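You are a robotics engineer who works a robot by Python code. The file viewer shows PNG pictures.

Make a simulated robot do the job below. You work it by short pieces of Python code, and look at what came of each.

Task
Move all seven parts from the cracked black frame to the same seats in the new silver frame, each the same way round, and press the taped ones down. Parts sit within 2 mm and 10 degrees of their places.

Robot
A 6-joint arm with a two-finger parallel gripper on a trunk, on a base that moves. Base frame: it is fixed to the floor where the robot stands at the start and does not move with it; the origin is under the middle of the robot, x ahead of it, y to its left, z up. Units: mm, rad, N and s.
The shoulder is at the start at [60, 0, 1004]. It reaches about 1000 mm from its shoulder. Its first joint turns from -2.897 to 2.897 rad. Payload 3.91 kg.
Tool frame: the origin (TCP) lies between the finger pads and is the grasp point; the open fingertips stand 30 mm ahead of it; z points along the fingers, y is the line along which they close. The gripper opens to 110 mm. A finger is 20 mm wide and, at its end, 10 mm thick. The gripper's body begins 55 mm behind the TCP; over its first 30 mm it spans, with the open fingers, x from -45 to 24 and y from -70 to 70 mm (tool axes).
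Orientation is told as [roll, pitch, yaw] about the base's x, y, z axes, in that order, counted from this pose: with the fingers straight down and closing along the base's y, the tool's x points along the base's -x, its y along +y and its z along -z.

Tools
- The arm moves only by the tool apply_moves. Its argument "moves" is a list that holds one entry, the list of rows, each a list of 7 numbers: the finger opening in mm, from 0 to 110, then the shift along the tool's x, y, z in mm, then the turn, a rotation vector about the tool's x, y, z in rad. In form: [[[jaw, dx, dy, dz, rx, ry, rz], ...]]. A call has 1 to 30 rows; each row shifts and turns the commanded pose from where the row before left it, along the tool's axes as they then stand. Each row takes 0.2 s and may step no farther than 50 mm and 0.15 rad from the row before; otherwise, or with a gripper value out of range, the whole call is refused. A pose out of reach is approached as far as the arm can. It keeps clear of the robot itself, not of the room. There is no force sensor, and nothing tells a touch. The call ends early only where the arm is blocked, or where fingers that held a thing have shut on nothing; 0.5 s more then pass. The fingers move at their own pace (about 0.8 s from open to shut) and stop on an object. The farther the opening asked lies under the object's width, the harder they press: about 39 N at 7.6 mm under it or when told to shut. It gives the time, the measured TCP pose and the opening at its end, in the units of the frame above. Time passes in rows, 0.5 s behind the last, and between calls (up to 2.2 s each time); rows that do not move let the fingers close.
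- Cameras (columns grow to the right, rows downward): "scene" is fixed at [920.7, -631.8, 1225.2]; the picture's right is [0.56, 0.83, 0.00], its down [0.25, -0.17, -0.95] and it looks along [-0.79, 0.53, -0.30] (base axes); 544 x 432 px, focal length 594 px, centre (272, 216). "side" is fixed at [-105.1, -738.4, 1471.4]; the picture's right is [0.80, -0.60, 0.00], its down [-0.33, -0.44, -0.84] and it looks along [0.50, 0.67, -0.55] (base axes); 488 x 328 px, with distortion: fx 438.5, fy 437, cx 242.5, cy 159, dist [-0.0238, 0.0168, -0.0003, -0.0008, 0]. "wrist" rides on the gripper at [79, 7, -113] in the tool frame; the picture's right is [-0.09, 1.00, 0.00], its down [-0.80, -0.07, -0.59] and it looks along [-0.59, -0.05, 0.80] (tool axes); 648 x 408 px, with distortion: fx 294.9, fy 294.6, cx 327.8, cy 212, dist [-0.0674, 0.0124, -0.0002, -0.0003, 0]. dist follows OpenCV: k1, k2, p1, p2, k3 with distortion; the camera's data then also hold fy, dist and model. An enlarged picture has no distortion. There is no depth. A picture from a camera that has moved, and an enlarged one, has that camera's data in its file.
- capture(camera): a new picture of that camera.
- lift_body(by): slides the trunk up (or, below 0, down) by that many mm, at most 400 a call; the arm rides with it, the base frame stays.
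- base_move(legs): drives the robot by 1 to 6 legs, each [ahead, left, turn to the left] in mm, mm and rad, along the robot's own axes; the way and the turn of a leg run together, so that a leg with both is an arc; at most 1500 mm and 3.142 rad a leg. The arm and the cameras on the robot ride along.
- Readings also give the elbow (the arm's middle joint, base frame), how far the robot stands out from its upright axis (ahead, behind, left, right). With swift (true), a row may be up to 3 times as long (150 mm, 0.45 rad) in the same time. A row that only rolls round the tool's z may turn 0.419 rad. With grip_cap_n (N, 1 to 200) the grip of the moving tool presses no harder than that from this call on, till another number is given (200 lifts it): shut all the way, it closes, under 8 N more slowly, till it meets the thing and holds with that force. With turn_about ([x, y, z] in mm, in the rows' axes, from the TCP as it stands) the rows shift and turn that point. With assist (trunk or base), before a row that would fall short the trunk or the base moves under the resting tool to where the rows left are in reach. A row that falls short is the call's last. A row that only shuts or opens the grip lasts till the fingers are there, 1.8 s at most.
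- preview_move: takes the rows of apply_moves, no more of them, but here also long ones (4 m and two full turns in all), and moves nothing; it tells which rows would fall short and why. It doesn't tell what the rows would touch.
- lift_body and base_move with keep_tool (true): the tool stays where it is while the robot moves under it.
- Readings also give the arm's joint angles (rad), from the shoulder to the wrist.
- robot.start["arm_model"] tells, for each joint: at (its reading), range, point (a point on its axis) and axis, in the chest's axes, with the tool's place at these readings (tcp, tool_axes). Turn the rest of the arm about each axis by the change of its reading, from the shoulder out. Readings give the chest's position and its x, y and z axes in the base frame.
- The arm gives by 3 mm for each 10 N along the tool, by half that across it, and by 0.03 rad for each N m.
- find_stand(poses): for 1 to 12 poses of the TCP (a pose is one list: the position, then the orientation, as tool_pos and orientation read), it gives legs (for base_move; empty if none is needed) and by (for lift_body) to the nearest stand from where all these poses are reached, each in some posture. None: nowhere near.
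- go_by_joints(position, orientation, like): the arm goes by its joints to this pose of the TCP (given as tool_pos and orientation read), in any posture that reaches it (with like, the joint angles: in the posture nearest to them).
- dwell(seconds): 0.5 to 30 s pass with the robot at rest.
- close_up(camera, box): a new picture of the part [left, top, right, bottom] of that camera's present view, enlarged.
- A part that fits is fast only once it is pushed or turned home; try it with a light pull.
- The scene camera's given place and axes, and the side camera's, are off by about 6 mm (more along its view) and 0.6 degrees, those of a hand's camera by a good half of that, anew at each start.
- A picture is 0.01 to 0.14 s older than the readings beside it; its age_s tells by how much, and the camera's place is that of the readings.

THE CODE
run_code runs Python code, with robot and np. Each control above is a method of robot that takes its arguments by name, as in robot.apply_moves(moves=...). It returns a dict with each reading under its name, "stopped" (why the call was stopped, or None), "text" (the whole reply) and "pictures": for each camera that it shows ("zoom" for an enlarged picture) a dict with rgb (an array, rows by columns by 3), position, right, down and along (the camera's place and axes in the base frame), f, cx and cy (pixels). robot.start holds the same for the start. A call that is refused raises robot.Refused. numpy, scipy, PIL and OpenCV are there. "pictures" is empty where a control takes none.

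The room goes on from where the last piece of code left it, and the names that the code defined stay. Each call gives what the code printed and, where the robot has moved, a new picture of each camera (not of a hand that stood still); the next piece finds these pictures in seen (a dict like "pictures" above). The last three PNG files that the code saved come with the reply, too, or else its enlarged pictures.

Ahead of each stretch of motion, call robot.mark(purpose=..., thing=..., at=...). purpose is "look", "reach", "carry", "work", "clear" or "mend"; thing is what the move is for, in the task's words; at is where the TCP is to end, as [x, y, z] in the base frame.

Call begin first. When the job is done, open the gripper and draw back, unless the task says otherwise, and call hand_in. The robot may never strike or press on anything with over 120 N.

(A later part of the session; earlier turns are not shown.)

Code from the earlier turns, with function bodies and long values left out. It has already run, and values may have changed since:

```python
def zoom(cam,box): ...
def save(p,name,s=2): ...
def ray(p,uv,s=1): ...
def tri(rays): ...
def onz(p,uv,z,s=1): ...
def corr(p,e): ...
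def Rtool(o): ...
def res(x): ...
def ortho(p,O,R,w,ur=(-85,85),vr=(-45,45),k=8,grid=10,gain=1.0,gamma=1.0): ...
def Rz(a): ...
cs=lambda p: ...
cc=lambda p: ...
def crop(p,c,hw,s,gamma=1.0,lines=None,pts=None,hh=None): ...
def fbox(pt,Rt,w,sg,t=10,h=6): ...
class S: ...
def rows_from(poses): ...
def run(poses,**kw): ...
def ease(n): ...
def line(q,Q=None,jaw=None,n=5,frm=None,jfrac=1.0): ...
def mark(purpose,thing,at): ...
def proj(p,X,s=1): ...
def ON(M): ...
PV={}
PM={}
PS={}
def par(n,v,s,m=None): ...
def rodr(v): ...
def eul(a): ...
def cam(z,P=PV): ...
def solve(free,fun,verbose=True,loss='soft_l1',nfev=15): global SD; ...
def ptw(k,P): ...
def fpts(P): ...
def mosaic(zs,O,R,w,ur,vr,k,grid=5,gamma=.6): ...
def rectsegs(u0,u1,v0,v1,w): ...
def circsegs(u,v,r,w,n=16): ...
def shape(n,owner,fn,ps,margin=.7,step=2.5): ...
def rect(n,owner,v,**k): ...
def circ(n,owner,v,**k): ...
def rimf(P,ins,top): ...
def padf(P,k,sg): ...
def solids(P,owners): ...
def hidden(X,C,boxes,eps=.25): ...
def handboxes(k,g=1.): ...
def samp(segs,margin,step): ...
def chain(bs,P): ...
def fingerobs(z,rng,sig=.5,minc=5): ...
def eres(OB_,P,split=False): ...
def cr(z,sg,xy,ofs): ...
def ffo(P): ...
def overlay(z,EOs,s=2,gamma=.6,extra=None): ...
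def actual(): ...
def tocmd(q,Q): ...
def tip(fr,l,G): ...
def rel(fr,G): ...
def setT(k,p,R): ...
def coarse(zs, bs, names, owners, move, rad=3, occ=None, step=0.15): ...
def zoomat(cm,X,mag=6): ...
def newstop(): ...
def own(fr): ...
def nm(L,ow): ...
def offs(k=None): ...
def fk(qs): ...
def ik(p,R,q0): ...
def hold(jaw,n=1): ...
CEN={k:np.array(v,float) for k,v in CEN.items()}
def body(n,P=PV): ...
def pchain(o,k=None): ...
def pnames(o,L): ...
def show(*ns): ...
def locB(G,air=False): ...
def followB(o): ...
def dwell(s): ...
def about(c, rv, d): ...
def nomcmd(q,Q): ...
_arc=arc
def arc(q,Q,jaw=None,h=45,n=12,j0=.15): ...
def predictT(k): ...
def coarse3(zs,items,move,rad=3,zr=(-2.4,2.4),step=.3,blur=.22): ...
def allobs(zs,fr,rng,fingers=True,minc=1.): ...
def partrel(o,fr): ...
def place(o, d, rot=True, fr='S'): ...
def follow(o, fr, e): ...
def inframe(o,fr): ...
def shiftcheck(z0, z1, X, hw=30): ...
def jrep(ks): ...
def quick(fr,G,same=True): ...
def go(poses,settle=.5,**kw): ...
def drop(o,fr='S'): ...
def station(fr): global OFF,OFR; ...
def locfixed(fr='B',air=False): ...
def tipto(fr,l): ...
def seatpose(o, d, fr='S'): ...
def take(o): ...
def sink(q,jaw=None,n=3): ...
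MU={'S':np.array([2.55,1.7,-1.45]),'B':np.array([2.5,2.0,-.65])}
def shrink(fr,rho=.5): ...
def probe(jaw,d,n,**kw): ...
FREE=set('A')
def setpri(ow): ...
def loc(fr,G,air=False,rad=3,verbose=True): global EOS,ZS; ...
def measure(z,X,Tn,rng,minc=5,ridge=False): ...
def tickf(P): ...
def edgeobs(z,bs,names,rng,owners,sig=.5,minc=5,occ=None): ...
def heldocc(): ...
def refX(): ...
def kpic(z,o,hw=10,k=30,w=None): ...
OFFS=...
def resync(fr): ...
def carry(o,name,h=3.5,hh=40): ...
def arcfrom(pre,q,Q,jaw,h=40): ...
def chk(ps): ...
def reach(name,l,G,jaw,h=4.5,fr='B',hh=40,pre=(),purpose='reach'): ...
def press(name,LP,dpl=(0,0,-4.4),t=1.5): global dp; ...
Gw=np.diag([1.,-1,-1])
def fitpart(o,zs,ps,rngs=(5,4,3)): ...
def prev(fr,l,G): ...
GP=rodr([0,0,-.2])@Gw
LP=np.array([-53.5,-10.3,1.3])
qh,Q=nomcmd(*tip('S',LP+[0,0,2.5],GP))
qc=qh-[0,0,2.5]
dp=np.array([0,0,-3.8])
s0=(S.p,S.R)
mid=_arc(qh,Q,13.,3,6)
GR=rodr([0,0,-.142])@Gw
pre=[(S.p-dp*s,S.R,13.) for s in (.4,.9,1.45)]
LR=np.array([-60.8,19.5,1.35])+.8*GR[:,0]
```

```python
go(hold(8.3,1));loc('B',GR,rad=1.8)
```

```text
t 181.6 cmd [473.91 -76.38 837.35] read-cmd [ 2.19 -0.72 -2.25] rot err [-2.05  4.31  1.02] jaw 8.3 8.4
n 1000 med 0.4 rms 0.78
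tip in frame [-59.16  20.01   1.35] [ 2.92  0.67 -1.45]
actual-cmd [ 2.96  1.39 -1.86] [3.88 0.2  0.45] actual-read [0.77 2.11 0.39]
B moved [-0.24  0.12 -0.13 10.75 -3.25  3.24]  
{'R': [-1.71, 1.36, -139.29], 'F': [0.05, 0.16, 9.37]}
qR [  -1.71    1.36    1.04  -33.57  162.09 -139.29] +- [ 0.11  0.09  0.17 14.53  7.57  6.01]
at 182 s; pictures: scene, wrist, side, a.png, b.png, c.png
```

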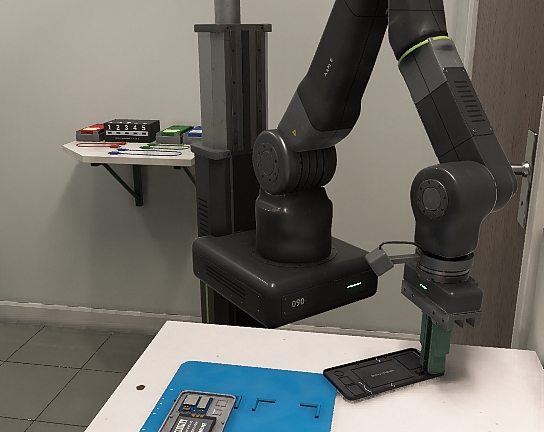

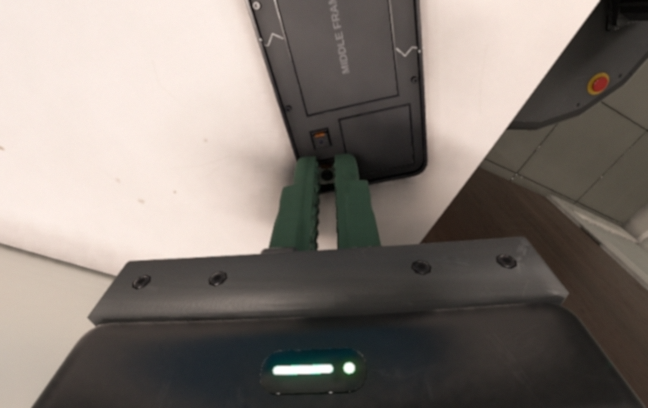

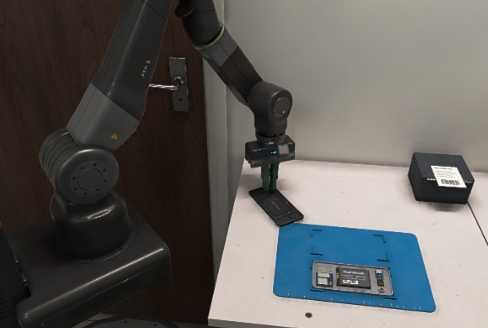

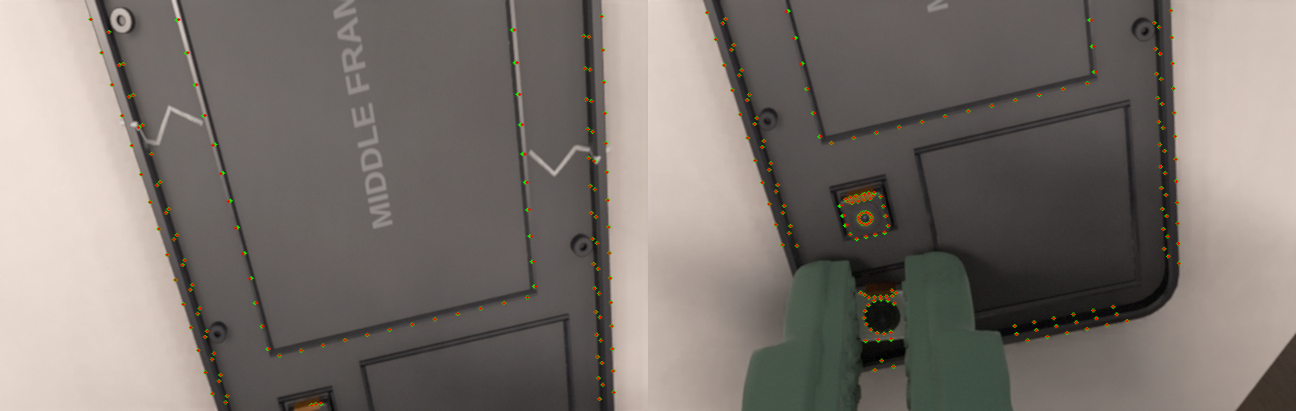

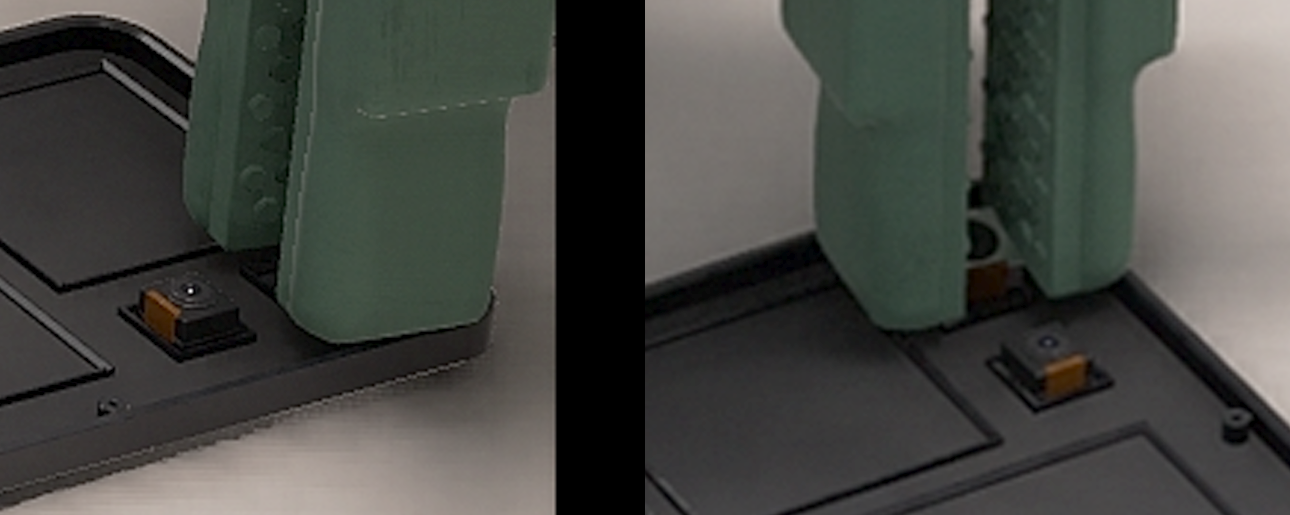

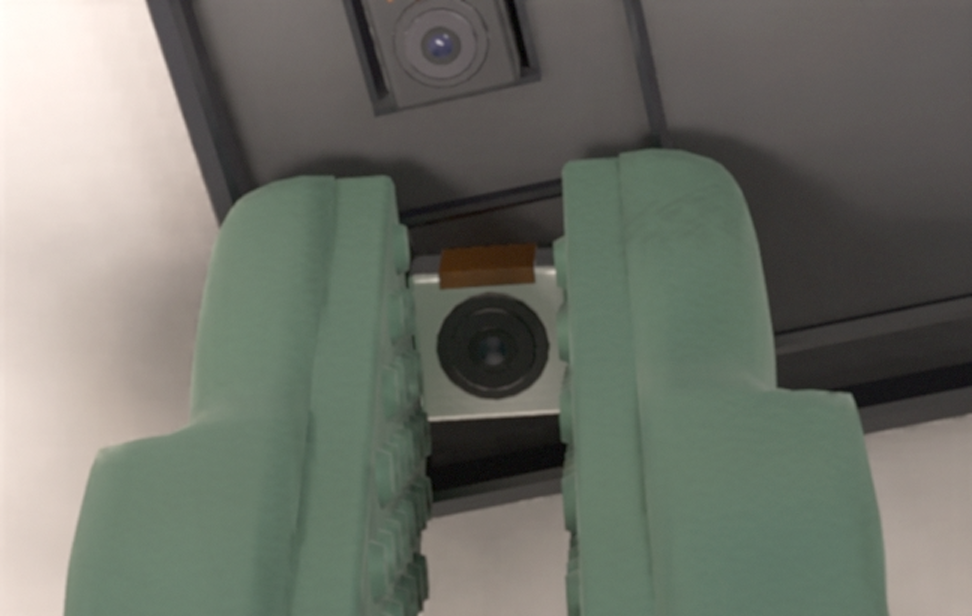

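```python
PV['qR']=np.array([-1.9,1.36,.62,-.03,.145,-.14]);fitpart('R',[ZS[1],ZS[2],ZS[4]],[1,1,.06,.015,.01,.03])
O,R=body('B');q=S.p+R@[0,0,3.];mark('carry','rear camera',q+MU['B']);take('R');FREE.discard('R');PS['qR']=np.array([.2,.1,.08,.01,.015,.01])
go(line(q,None,None,3));loc('B',GR,air=True,rad=2)
```

```text
n 67 med 0.58 rms 1.23
qR [  -1.88    1.45    0.66  -25.85  157.76 -141.26] +- [ 0.05  0.06  0.06 11.8   6.31  5.75]
t 182.9 cmd [473.92 -76.32 840.35] read-cmd [ 0.78  0.02 -2.05] rot err [-1.45  6.21  0.97] jaw 8.3 8.4
n 1012 med 0.44 rms 0.84
tip in frame [-59.7   19.44   5.02] [-1.14 -0.11 -2.11]
actual-cmd [ 2.31  1.93 -1.04] [ 2.96  1.17 -0.04] actual-read [1.54 1.91 1.  ]
B moved [-0.17 -0.14  0.11  3.24 -0.29  0.2 ]  
{'F': [0.04, 0.14, 17.78]}
qR [  -1.9     1.45    0.71  -26.1   166.89 -140.71] +- [0.06 0.04 0.07 8.25 7.44 5.06]
held R vs seat [-2.44  0.86  4.39] [ -18.19  167.39 -139.21]
at 183 s; pictures: scene, wrist, side, a.png, b.png, c.png
```

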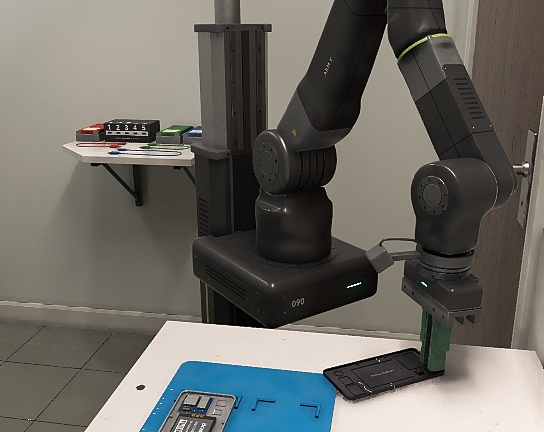

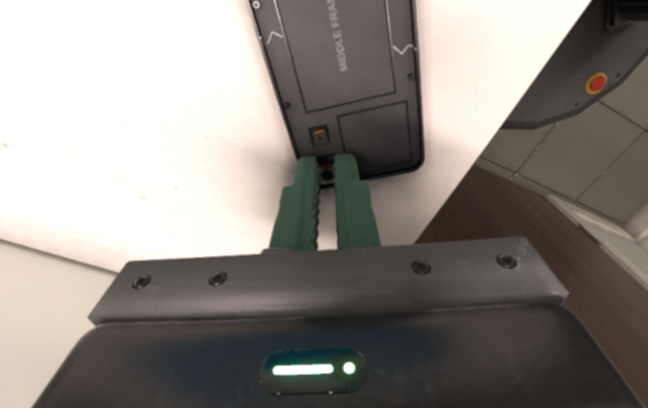

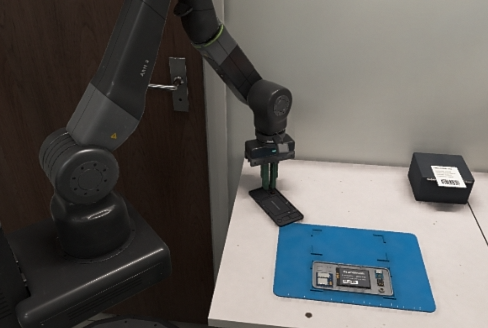

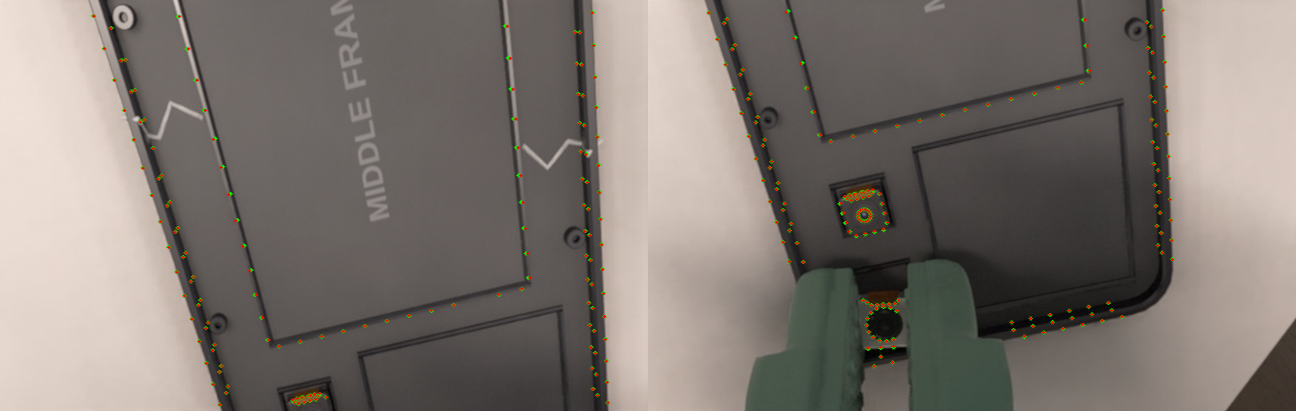

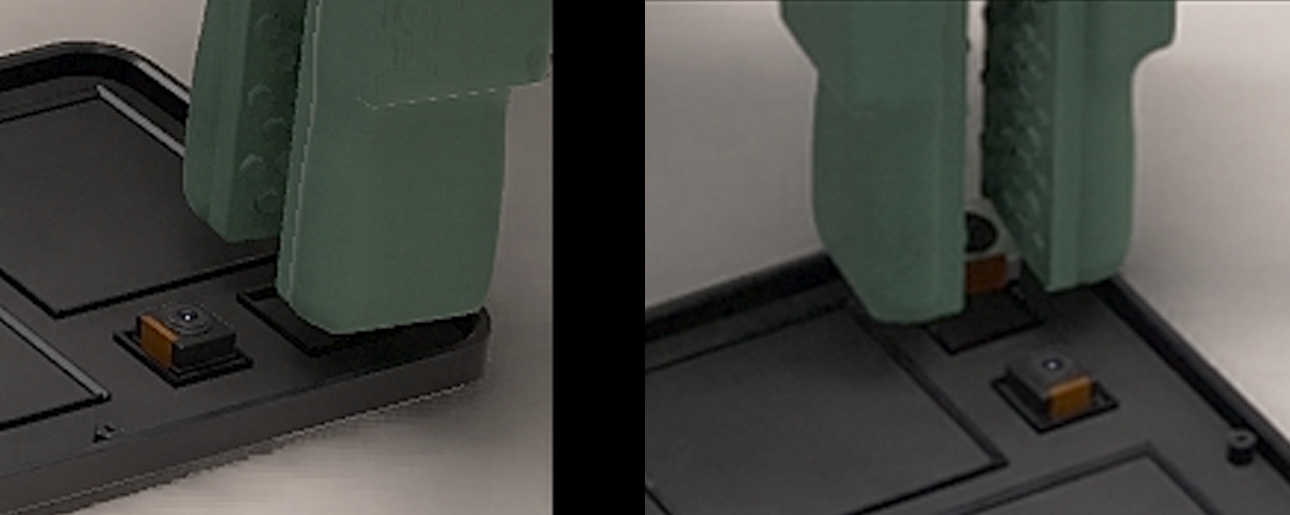

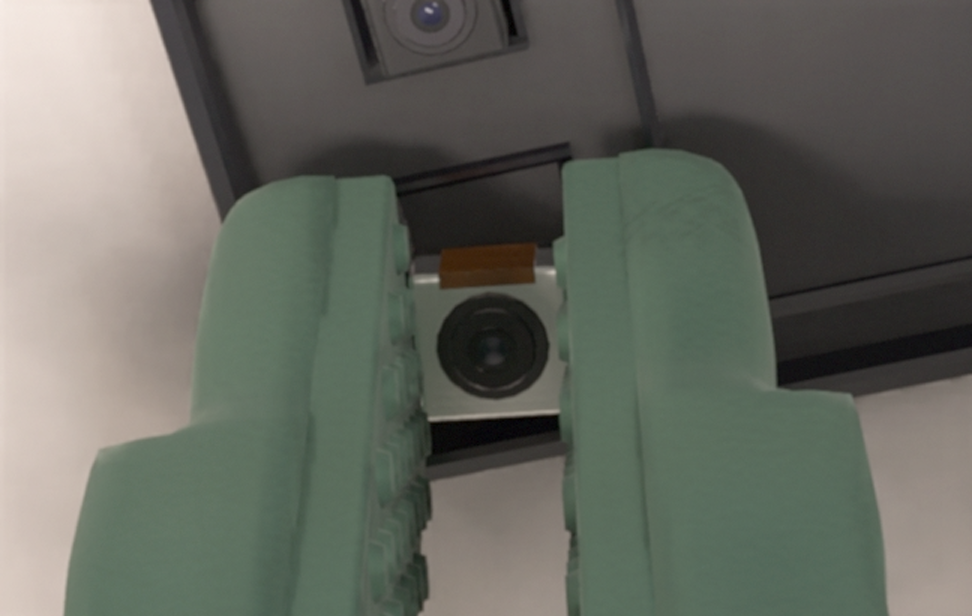

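```python
def seatG(o,d,G):
    O,R=body('S');a,A=chain(('h'+o,'q'+o),PV);Q=R@G;return O+R@(CEN[o]+np.array(d,float))-Q@(a+A@CEN[o]),Q
def carryG(o,name,G,h,h0=1.):
    station('S');mark('carry',name,seatG(o,[0,0,h0],G)[0]);q,Q=nomcmd(*seatG(o,[0,0,h],G));return go(chk(arc(q,Q,S.jaw,h=35)))
MU['S']=np.array([2.5,1.0,-1.35]);OFFS['S']=(MU['S'],np.array([.004,.005,-.001]))
PV['qR']=np.array([-1.9,1.45,.66,-.026,.152,-.141]);PM['qR']=PV['qR'].copy()
GS=rodr([0,0,-.008])@Gw
carryG('R','rear camera',GS,4.2);loc('S',Gw)
```

```text
t 187.3 cmd [ 385.49 -342.82  842.89] read-cmd [ 1.11 -1.88 -1.99] rot err [-3.12  7.7  -1.18] jaw 8.3 8.4
n 1889 med 0.54 rms 1.12
tip in frame [-57.02  18.55   4.21] [ -0.17   4.73 -11.24]
actual-cmd [ 2.51  0.55 -2.02] [ 7.21  8.51 -4.23] actual-read [ 1.39  2.43 -0.03]
S moved [-0.05  0.04  0.01 -0.07  0.01 -0.  ] in holder [-0.1  -0.45 -0.07]
{'M': [-0.18, -0.37, 0.12], 'U': [-0.33, -0.02, 2.14], 'A': [0.27, 0.15, 3.47], 'K': [-0.32, -0.13, 3.85], 'V': [0.2, -0.01, 5.53]}
qR [  -1.75    1.41    0.81  -28.47  156.09 -140.13] +- [0.04 0.04 0.05 7.72 5.65 4.81]
held R vs seat [ 0.39 -0.33  3.69] [-30.75 159.88  -5.86]
at 187 s; pictures: scene, wrist, side, a.png, b.png, c.png
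```

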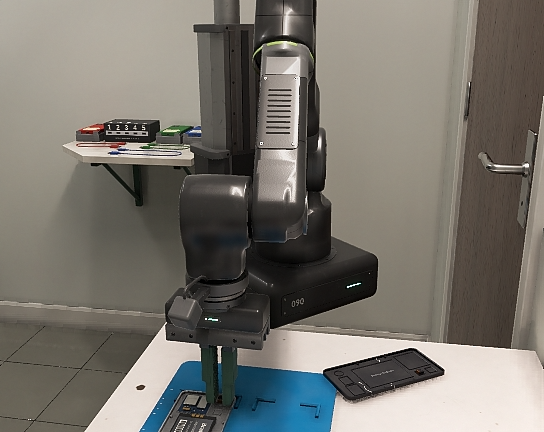

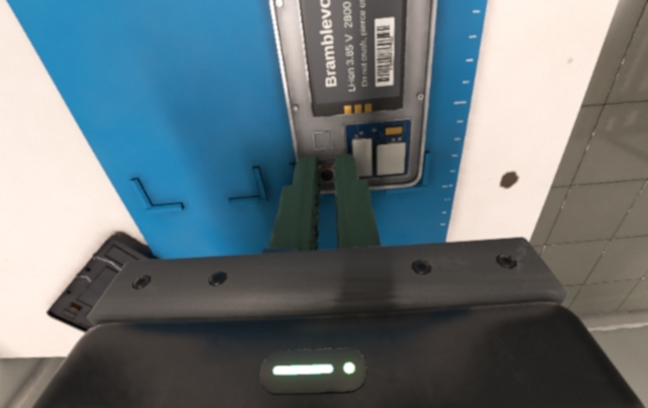

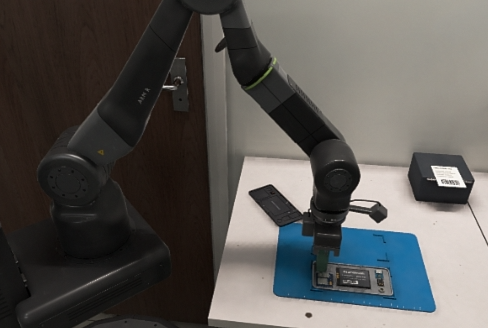

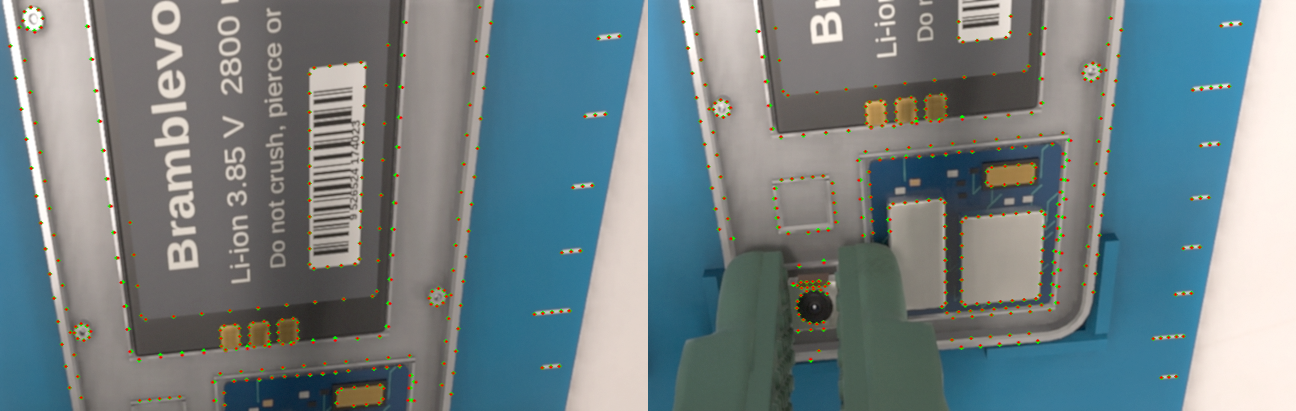

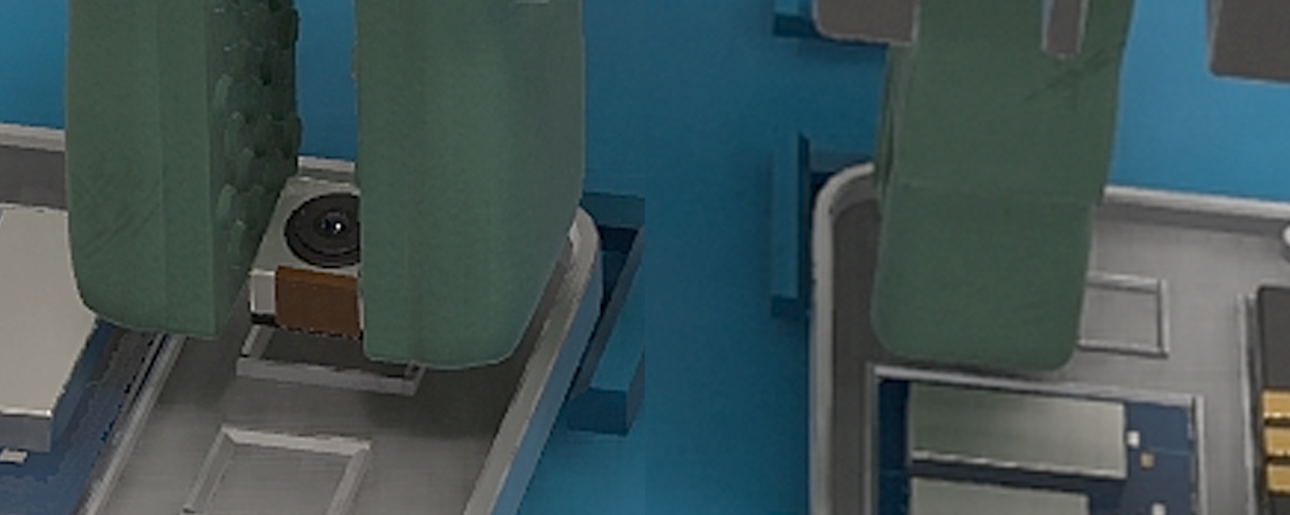

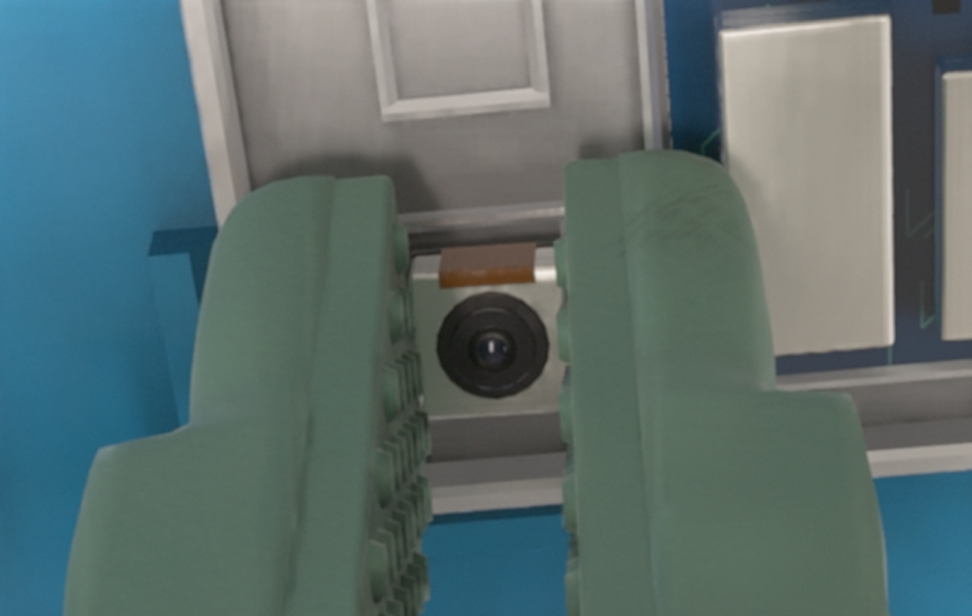

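```python
MU['S']=np.array([2.5,.8,-1.55])
q,Q=place('R',[-.15,0,1.2],rot=False)
go(sink(q+shrink('S',.45),None,2));loc('S',Gw,rad=1.8)
```

```text
t 188.4 cmd [ 385.34 -342.35  840.15] read-cmd [ 1.16 -0.35 -1.55] rot err [-3.12  7.7  -1.18] jaw 8.3 8.4
n 1861 med 0.57 rms 1.12
tip in frame [-57.05  19.23   2.41] [  0.25   4.   -11.  ]
actual-cmd [ 3.1   0.59 -1.07] [ 6.92  7.75 -3.96] actual-read [1.94 0.94 0.48]
S moved [ 0.01 -0.    0.01 -0.08 -0.    0.03] in holder [-0.1  -0.45 -0.06]
{'M': [-0.15, -0.36, -1.06], 'U': [-0.31, -0.02, 1.8], 'A': [0.28, 0.15, 3.66], 'K': [-0.31, -0.12, 3.17], 'V': [0.21, -0.0, 5.47]}
qR [  -1.76    1.42    0.79  -25.79  157.76 -140.45] +- [0.04 0.04 0.05 7.74 5.67 4.78]
held R vs seat [0.35 0.37 1.86] [-27.64 160.8   -6.11]
at 188 s; pictures: scene, wrist, side, a.png, b.png, c.png
```

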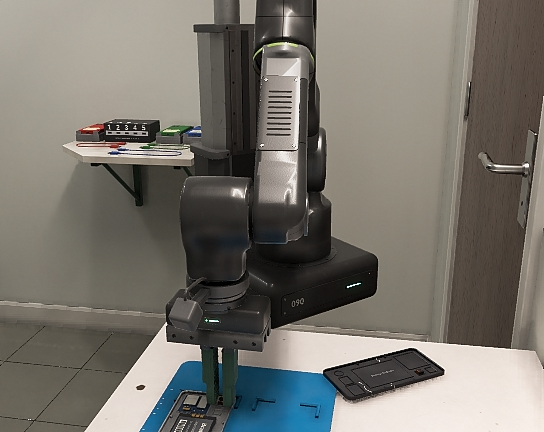

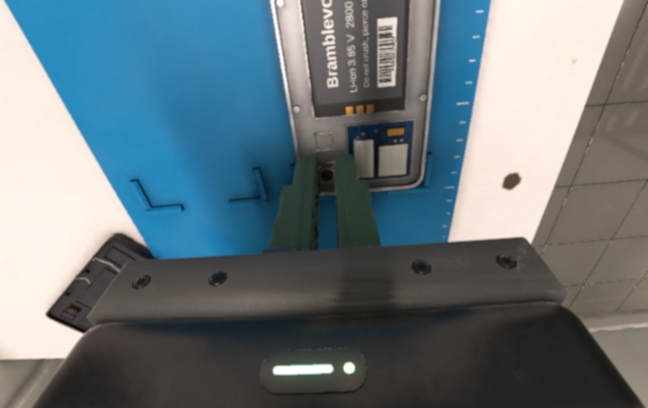

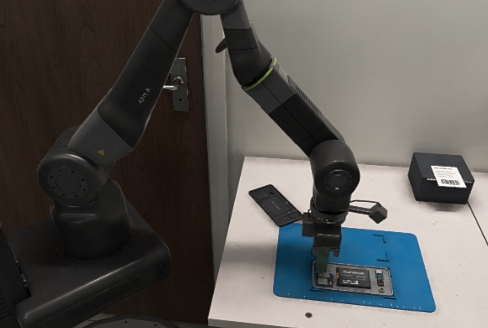

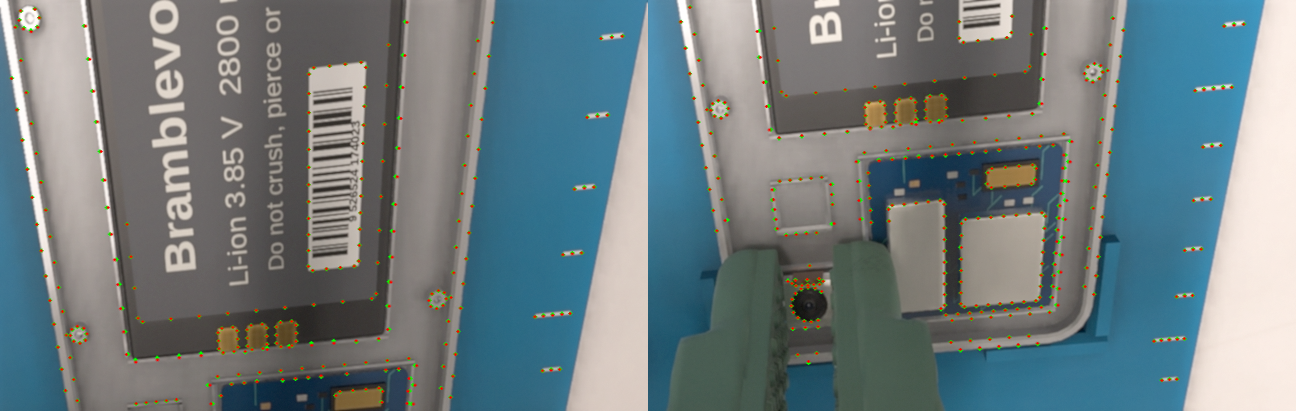

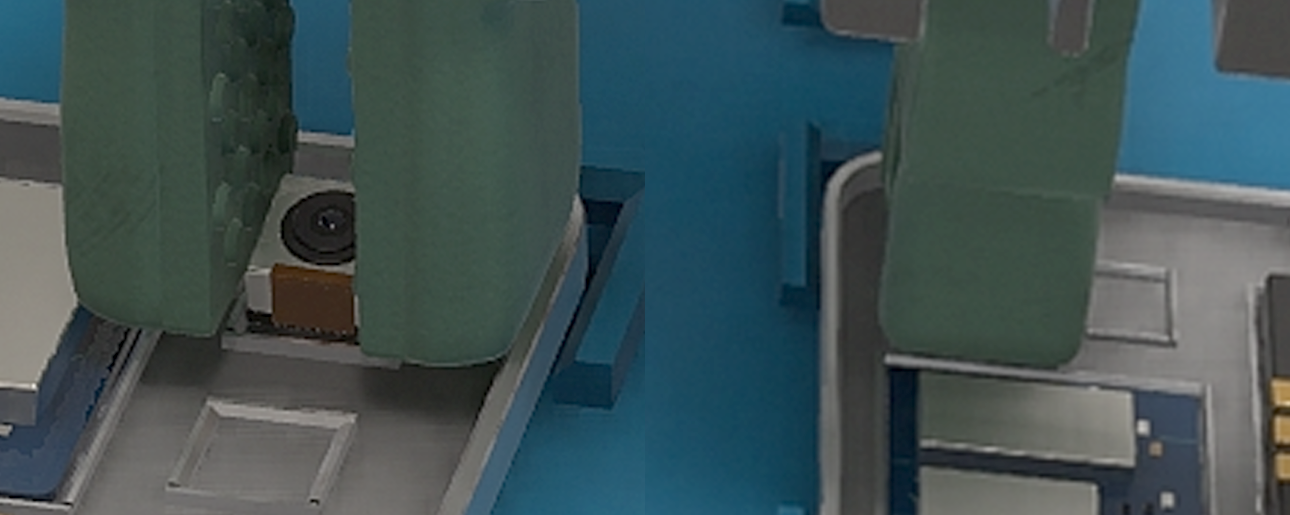

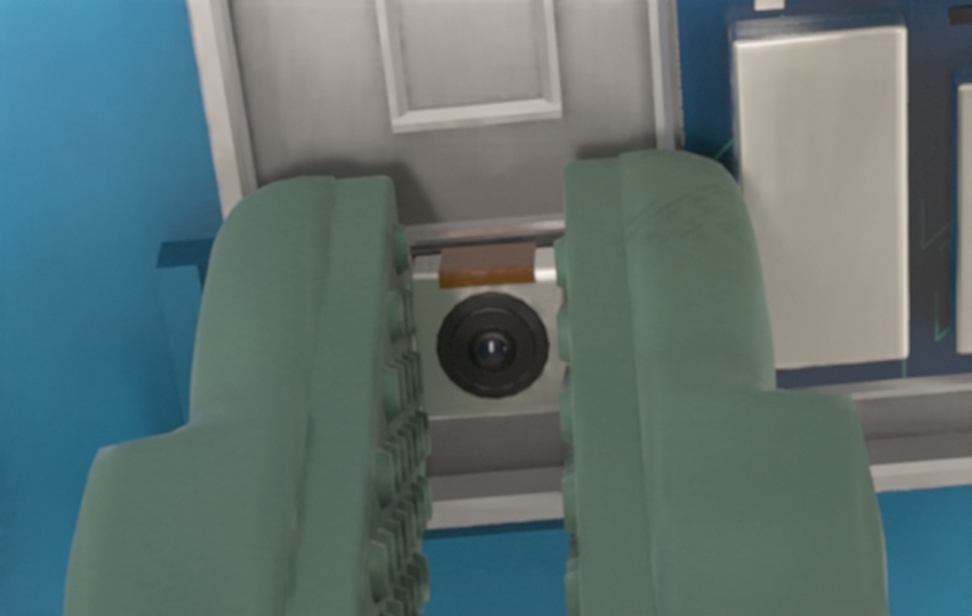

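```python
MU['S']=np.array([2.62,.7,-1.4])
q,Q=place('R',[-.15,0.05,1.1],rot=False)
go([(q+shrink('S',.4),S.R,S.jaw)]);loc('S',Gw,rad=1.8)
```

```text
t 189.3 cmd [ 385.06 -342.29  839.59] read-cmd [ 2.04 -1.31 -0.19] rot err [-3.12  7.7  -1.18] jaw 8.3 8.4
n 1864 med 0.56 rms 1.13
tip in frame [-57.8   18.57   1.5 ] [  0.04   4.81 -11.33]
actual-cmd [ 2.39  0.59 -1.42] [ 7.29  8.46 -4.35] actual-read [ 0.35  1.91 -1.23]
S moved [-0.02  0.01  0.01 -0.04 -0.05 -0.05] in holder [-0.12 -0.45 -0.06]
{'M': [-0.17, -0.39, 0.63], 'U': [-0.31, -0.02, 0.63], 'A': [0.29, 0.15, 3.8], 'K': [-0.3, -0.12, 3.81], 'V': [0.22, -0.0, 5.42]}
qR [  -1.73    1.4     0.83  -28.49  153.92 -140.73] +- [0.04 0.04 0.05 7.72 5.53 4.78]
held R vs seat [-0.37 -0.31  0.98] [-30.52 157.79  -6.56]
at 189 s; pictures: scene, wrist, side, a.png, b.png, c.png
```

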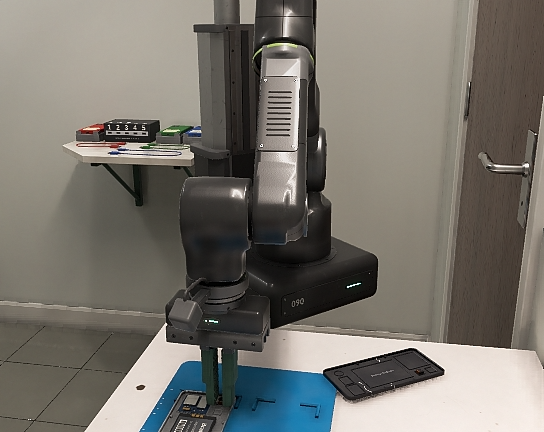

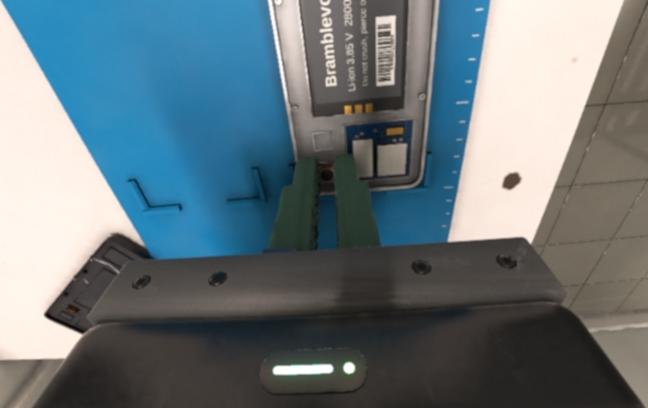

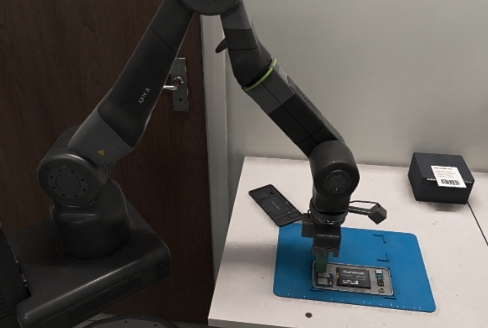

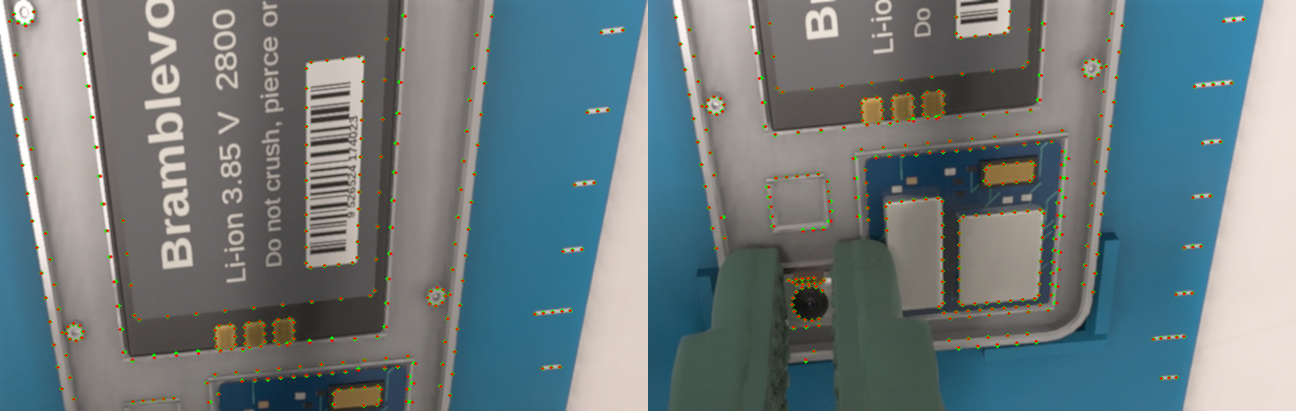

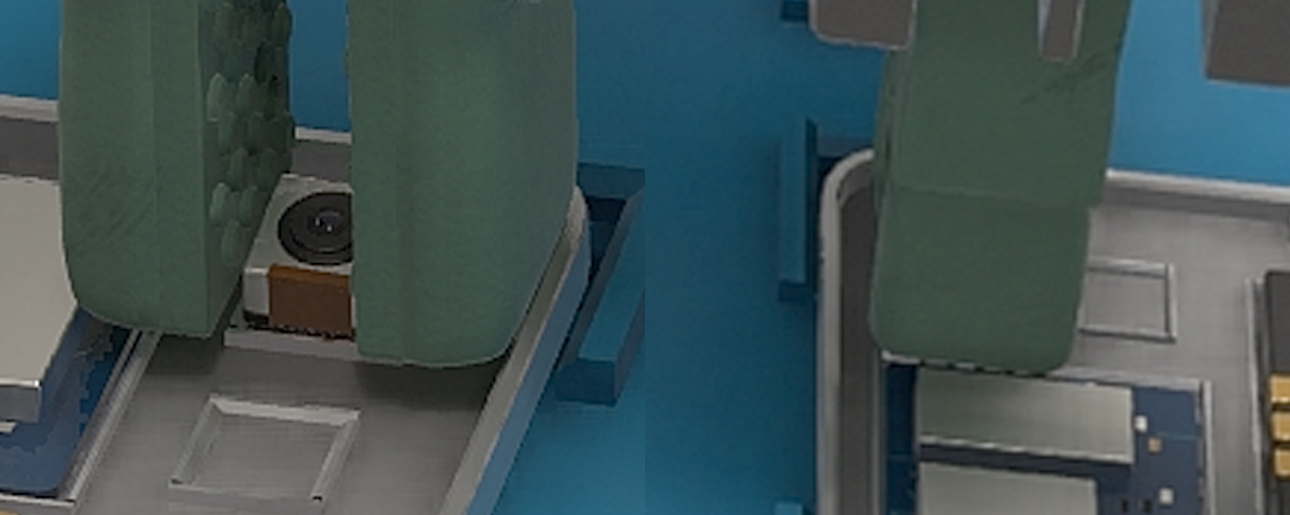

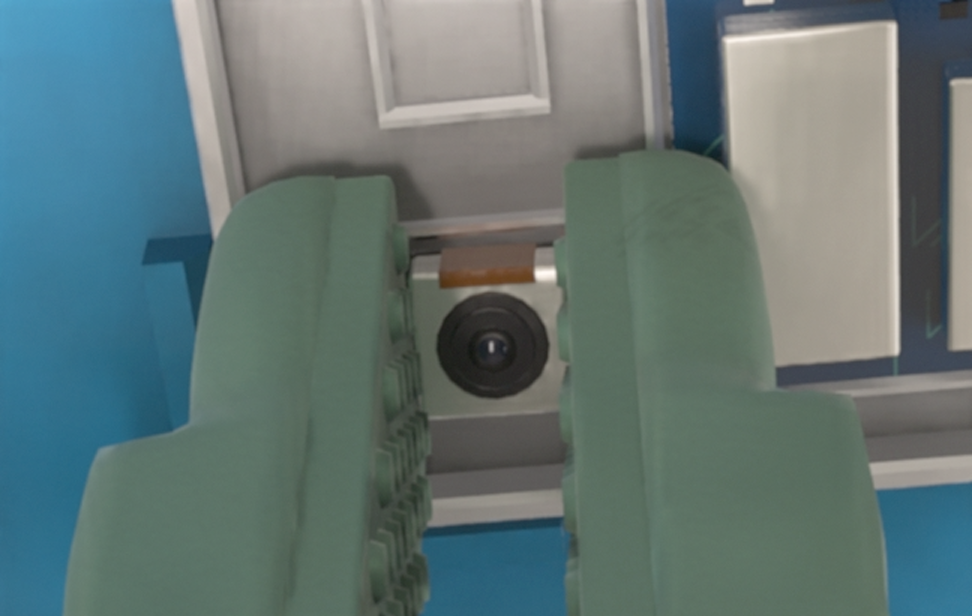

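```python
MU['S']=np.array([2.6,.65,-1.4])
q,Q=place('R',[-.15,0.05,1.5],rot=False)
go([(q+shrink('S',.4),S.R,S.jaw)]);loc('S',Gw,rad=1.8)
```

```text
t 190.1 cmd [ 385.34 -342.23  840.09] read-cmd [ 1.76 -1.37 -0.69] rot err [-3.12  7.7  -1.18] jaw 8.3 8.4
n 1869 med 0.55 rms 1.12
tip in frame [-57.81  18.57   1.49] [  0.24   4.7  -11.26]
actual-cmd [ 2.1   0.53 -1.93] [ 7.25  8.26 -4.17] actual-read [ 0.34  1.9  -1.23]
S moved [ 0.01 -0.01  0.01 -0.07 -0.05  0.11] in holder [-0.11 -0.45 -0.05]
{'M': [-0.16, -0.38, -0.11], 'U': [-0.31, -0.03, 1.01], 'A': [0.28, 0.14, 3.85], 'K': [-0.32, -0.13, 3.45], 'V': [0.21, -0.02, 5.32]}
qR [  -1.72    1.41    0.83  -26.19  151.65 -139.56] +- [0.04 0.04 0.05 7.71 5.5  4.75]
held R vs seat [-0.37 -0.3   0.98] [-28.13 155.39  -5.51]
at 190 s; pictures: scene, wrist, side, a.png, b.png, c.png
```

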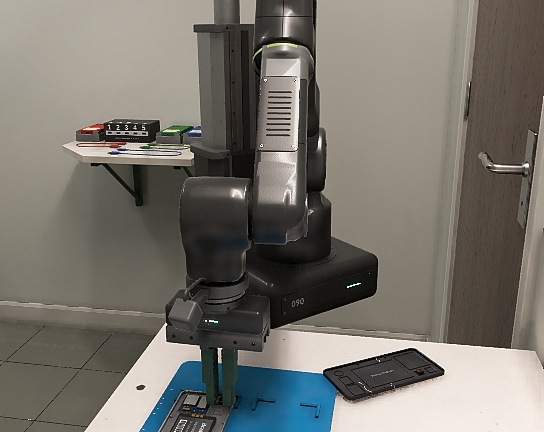

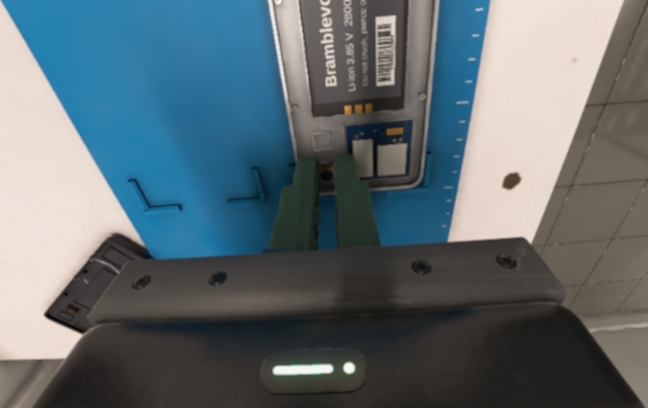

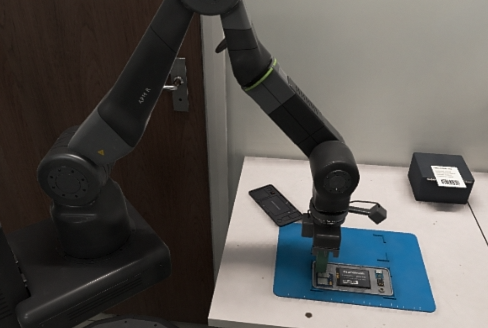

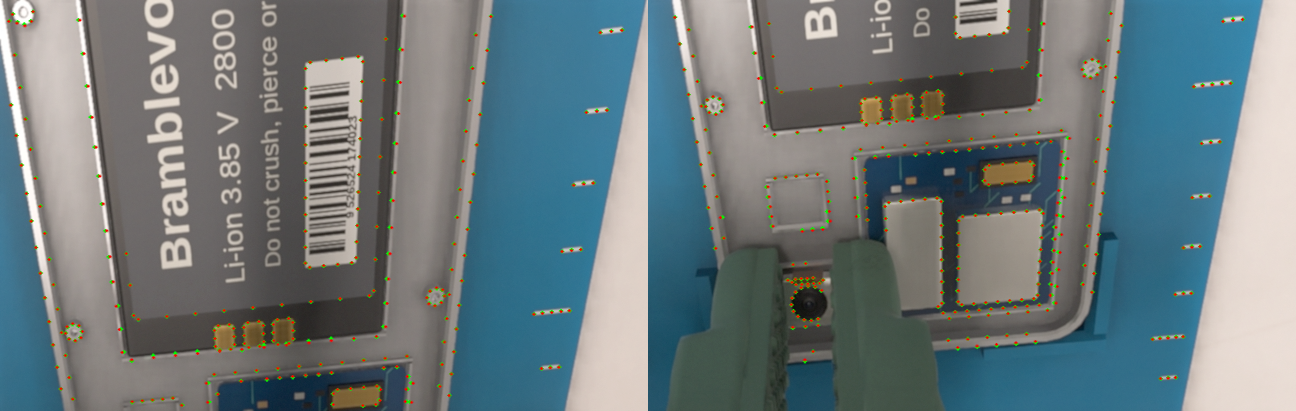

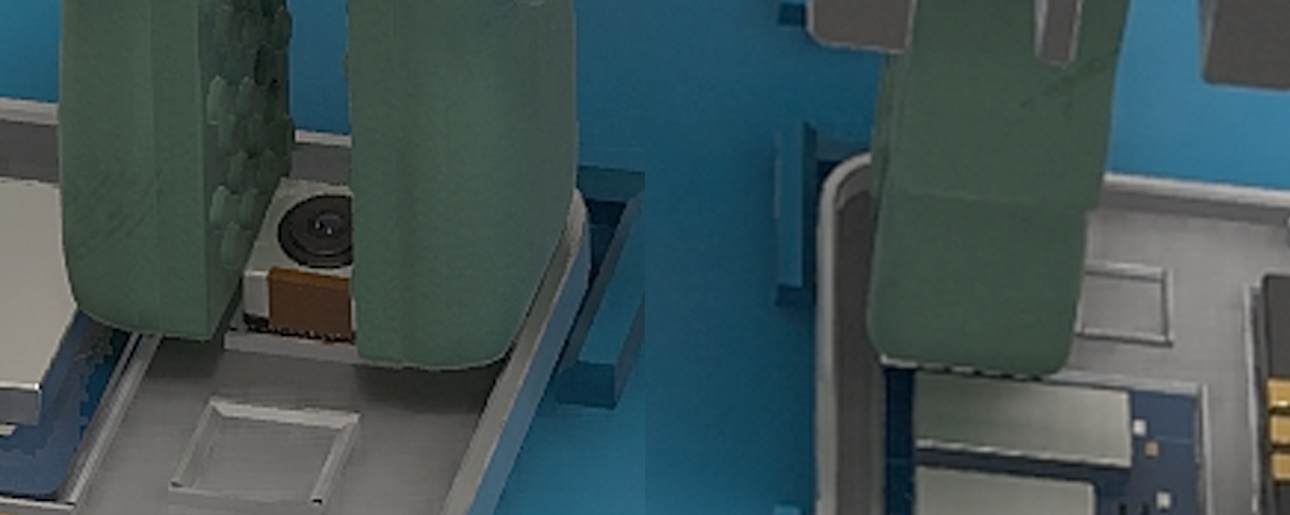

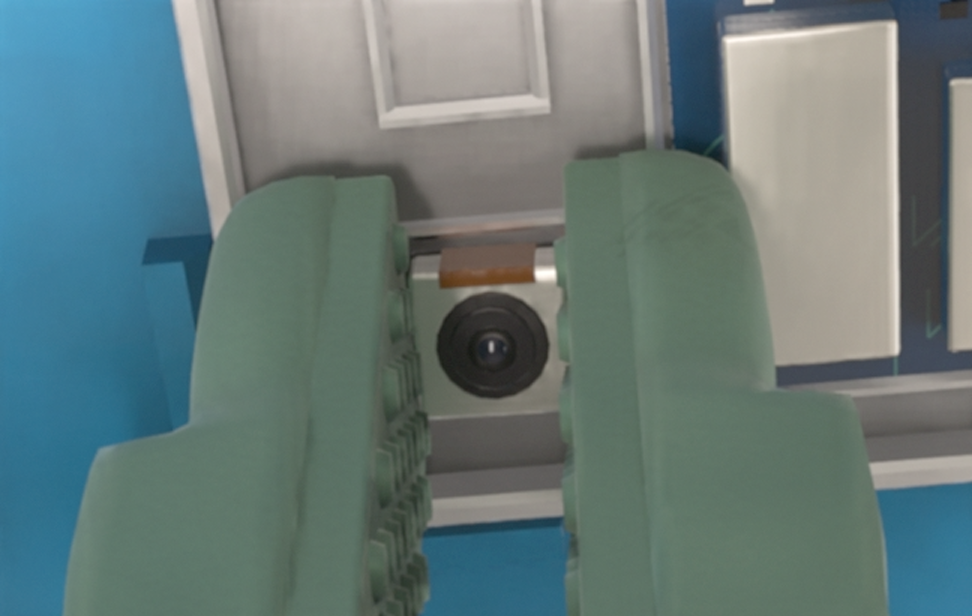

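```python
go([(S.p+[.08,0,.25],S.R,S.jaw)]);loc('S',Gw,rad=1.8)
```

```text
t 191.0 cmd [ 385.42 -342.23  840.34] read-cmd [ 2.08 -0.97 -0.84] rot err [-3.12  7.7  -1.18] jaw 8.3 8.4
n 1867 med 0.55 rms 1.13
tip in frame [-57.78  19.16   1.71] [  0.94   4.69 -11.15]
actual-cmd [ 2.45  0.91 -1.96] [ 7.67  7.77 -4.18] actual-read [ 0.37  1.88 -1.12]
S moved [ 0.01 -0.    0.   -0.06 -0.03 -0.13] in holder [-0.1  -0.45 -0.05]
{'M': [-0.17, -0.39, 1.19], 'U': [-0.32, -0.03, 1.5], 'A': [0.28, 0.14, 3.82], 'K': [-0.33, -0.14, 3.37], 'V': [0.21, -0.02, 5.26]}
qR [  -1.78    1.42    0.77  -27.92  156.75 -142.05] +- [0.04 0.04 0.05 7.69 5.55 4.72]
held R vs seat [-0.4   0.29  1.14] [-28.96 160.51  -7.63]
at 191 s; pictures: scene, wrist, side, a.png, b.png, c.png
```

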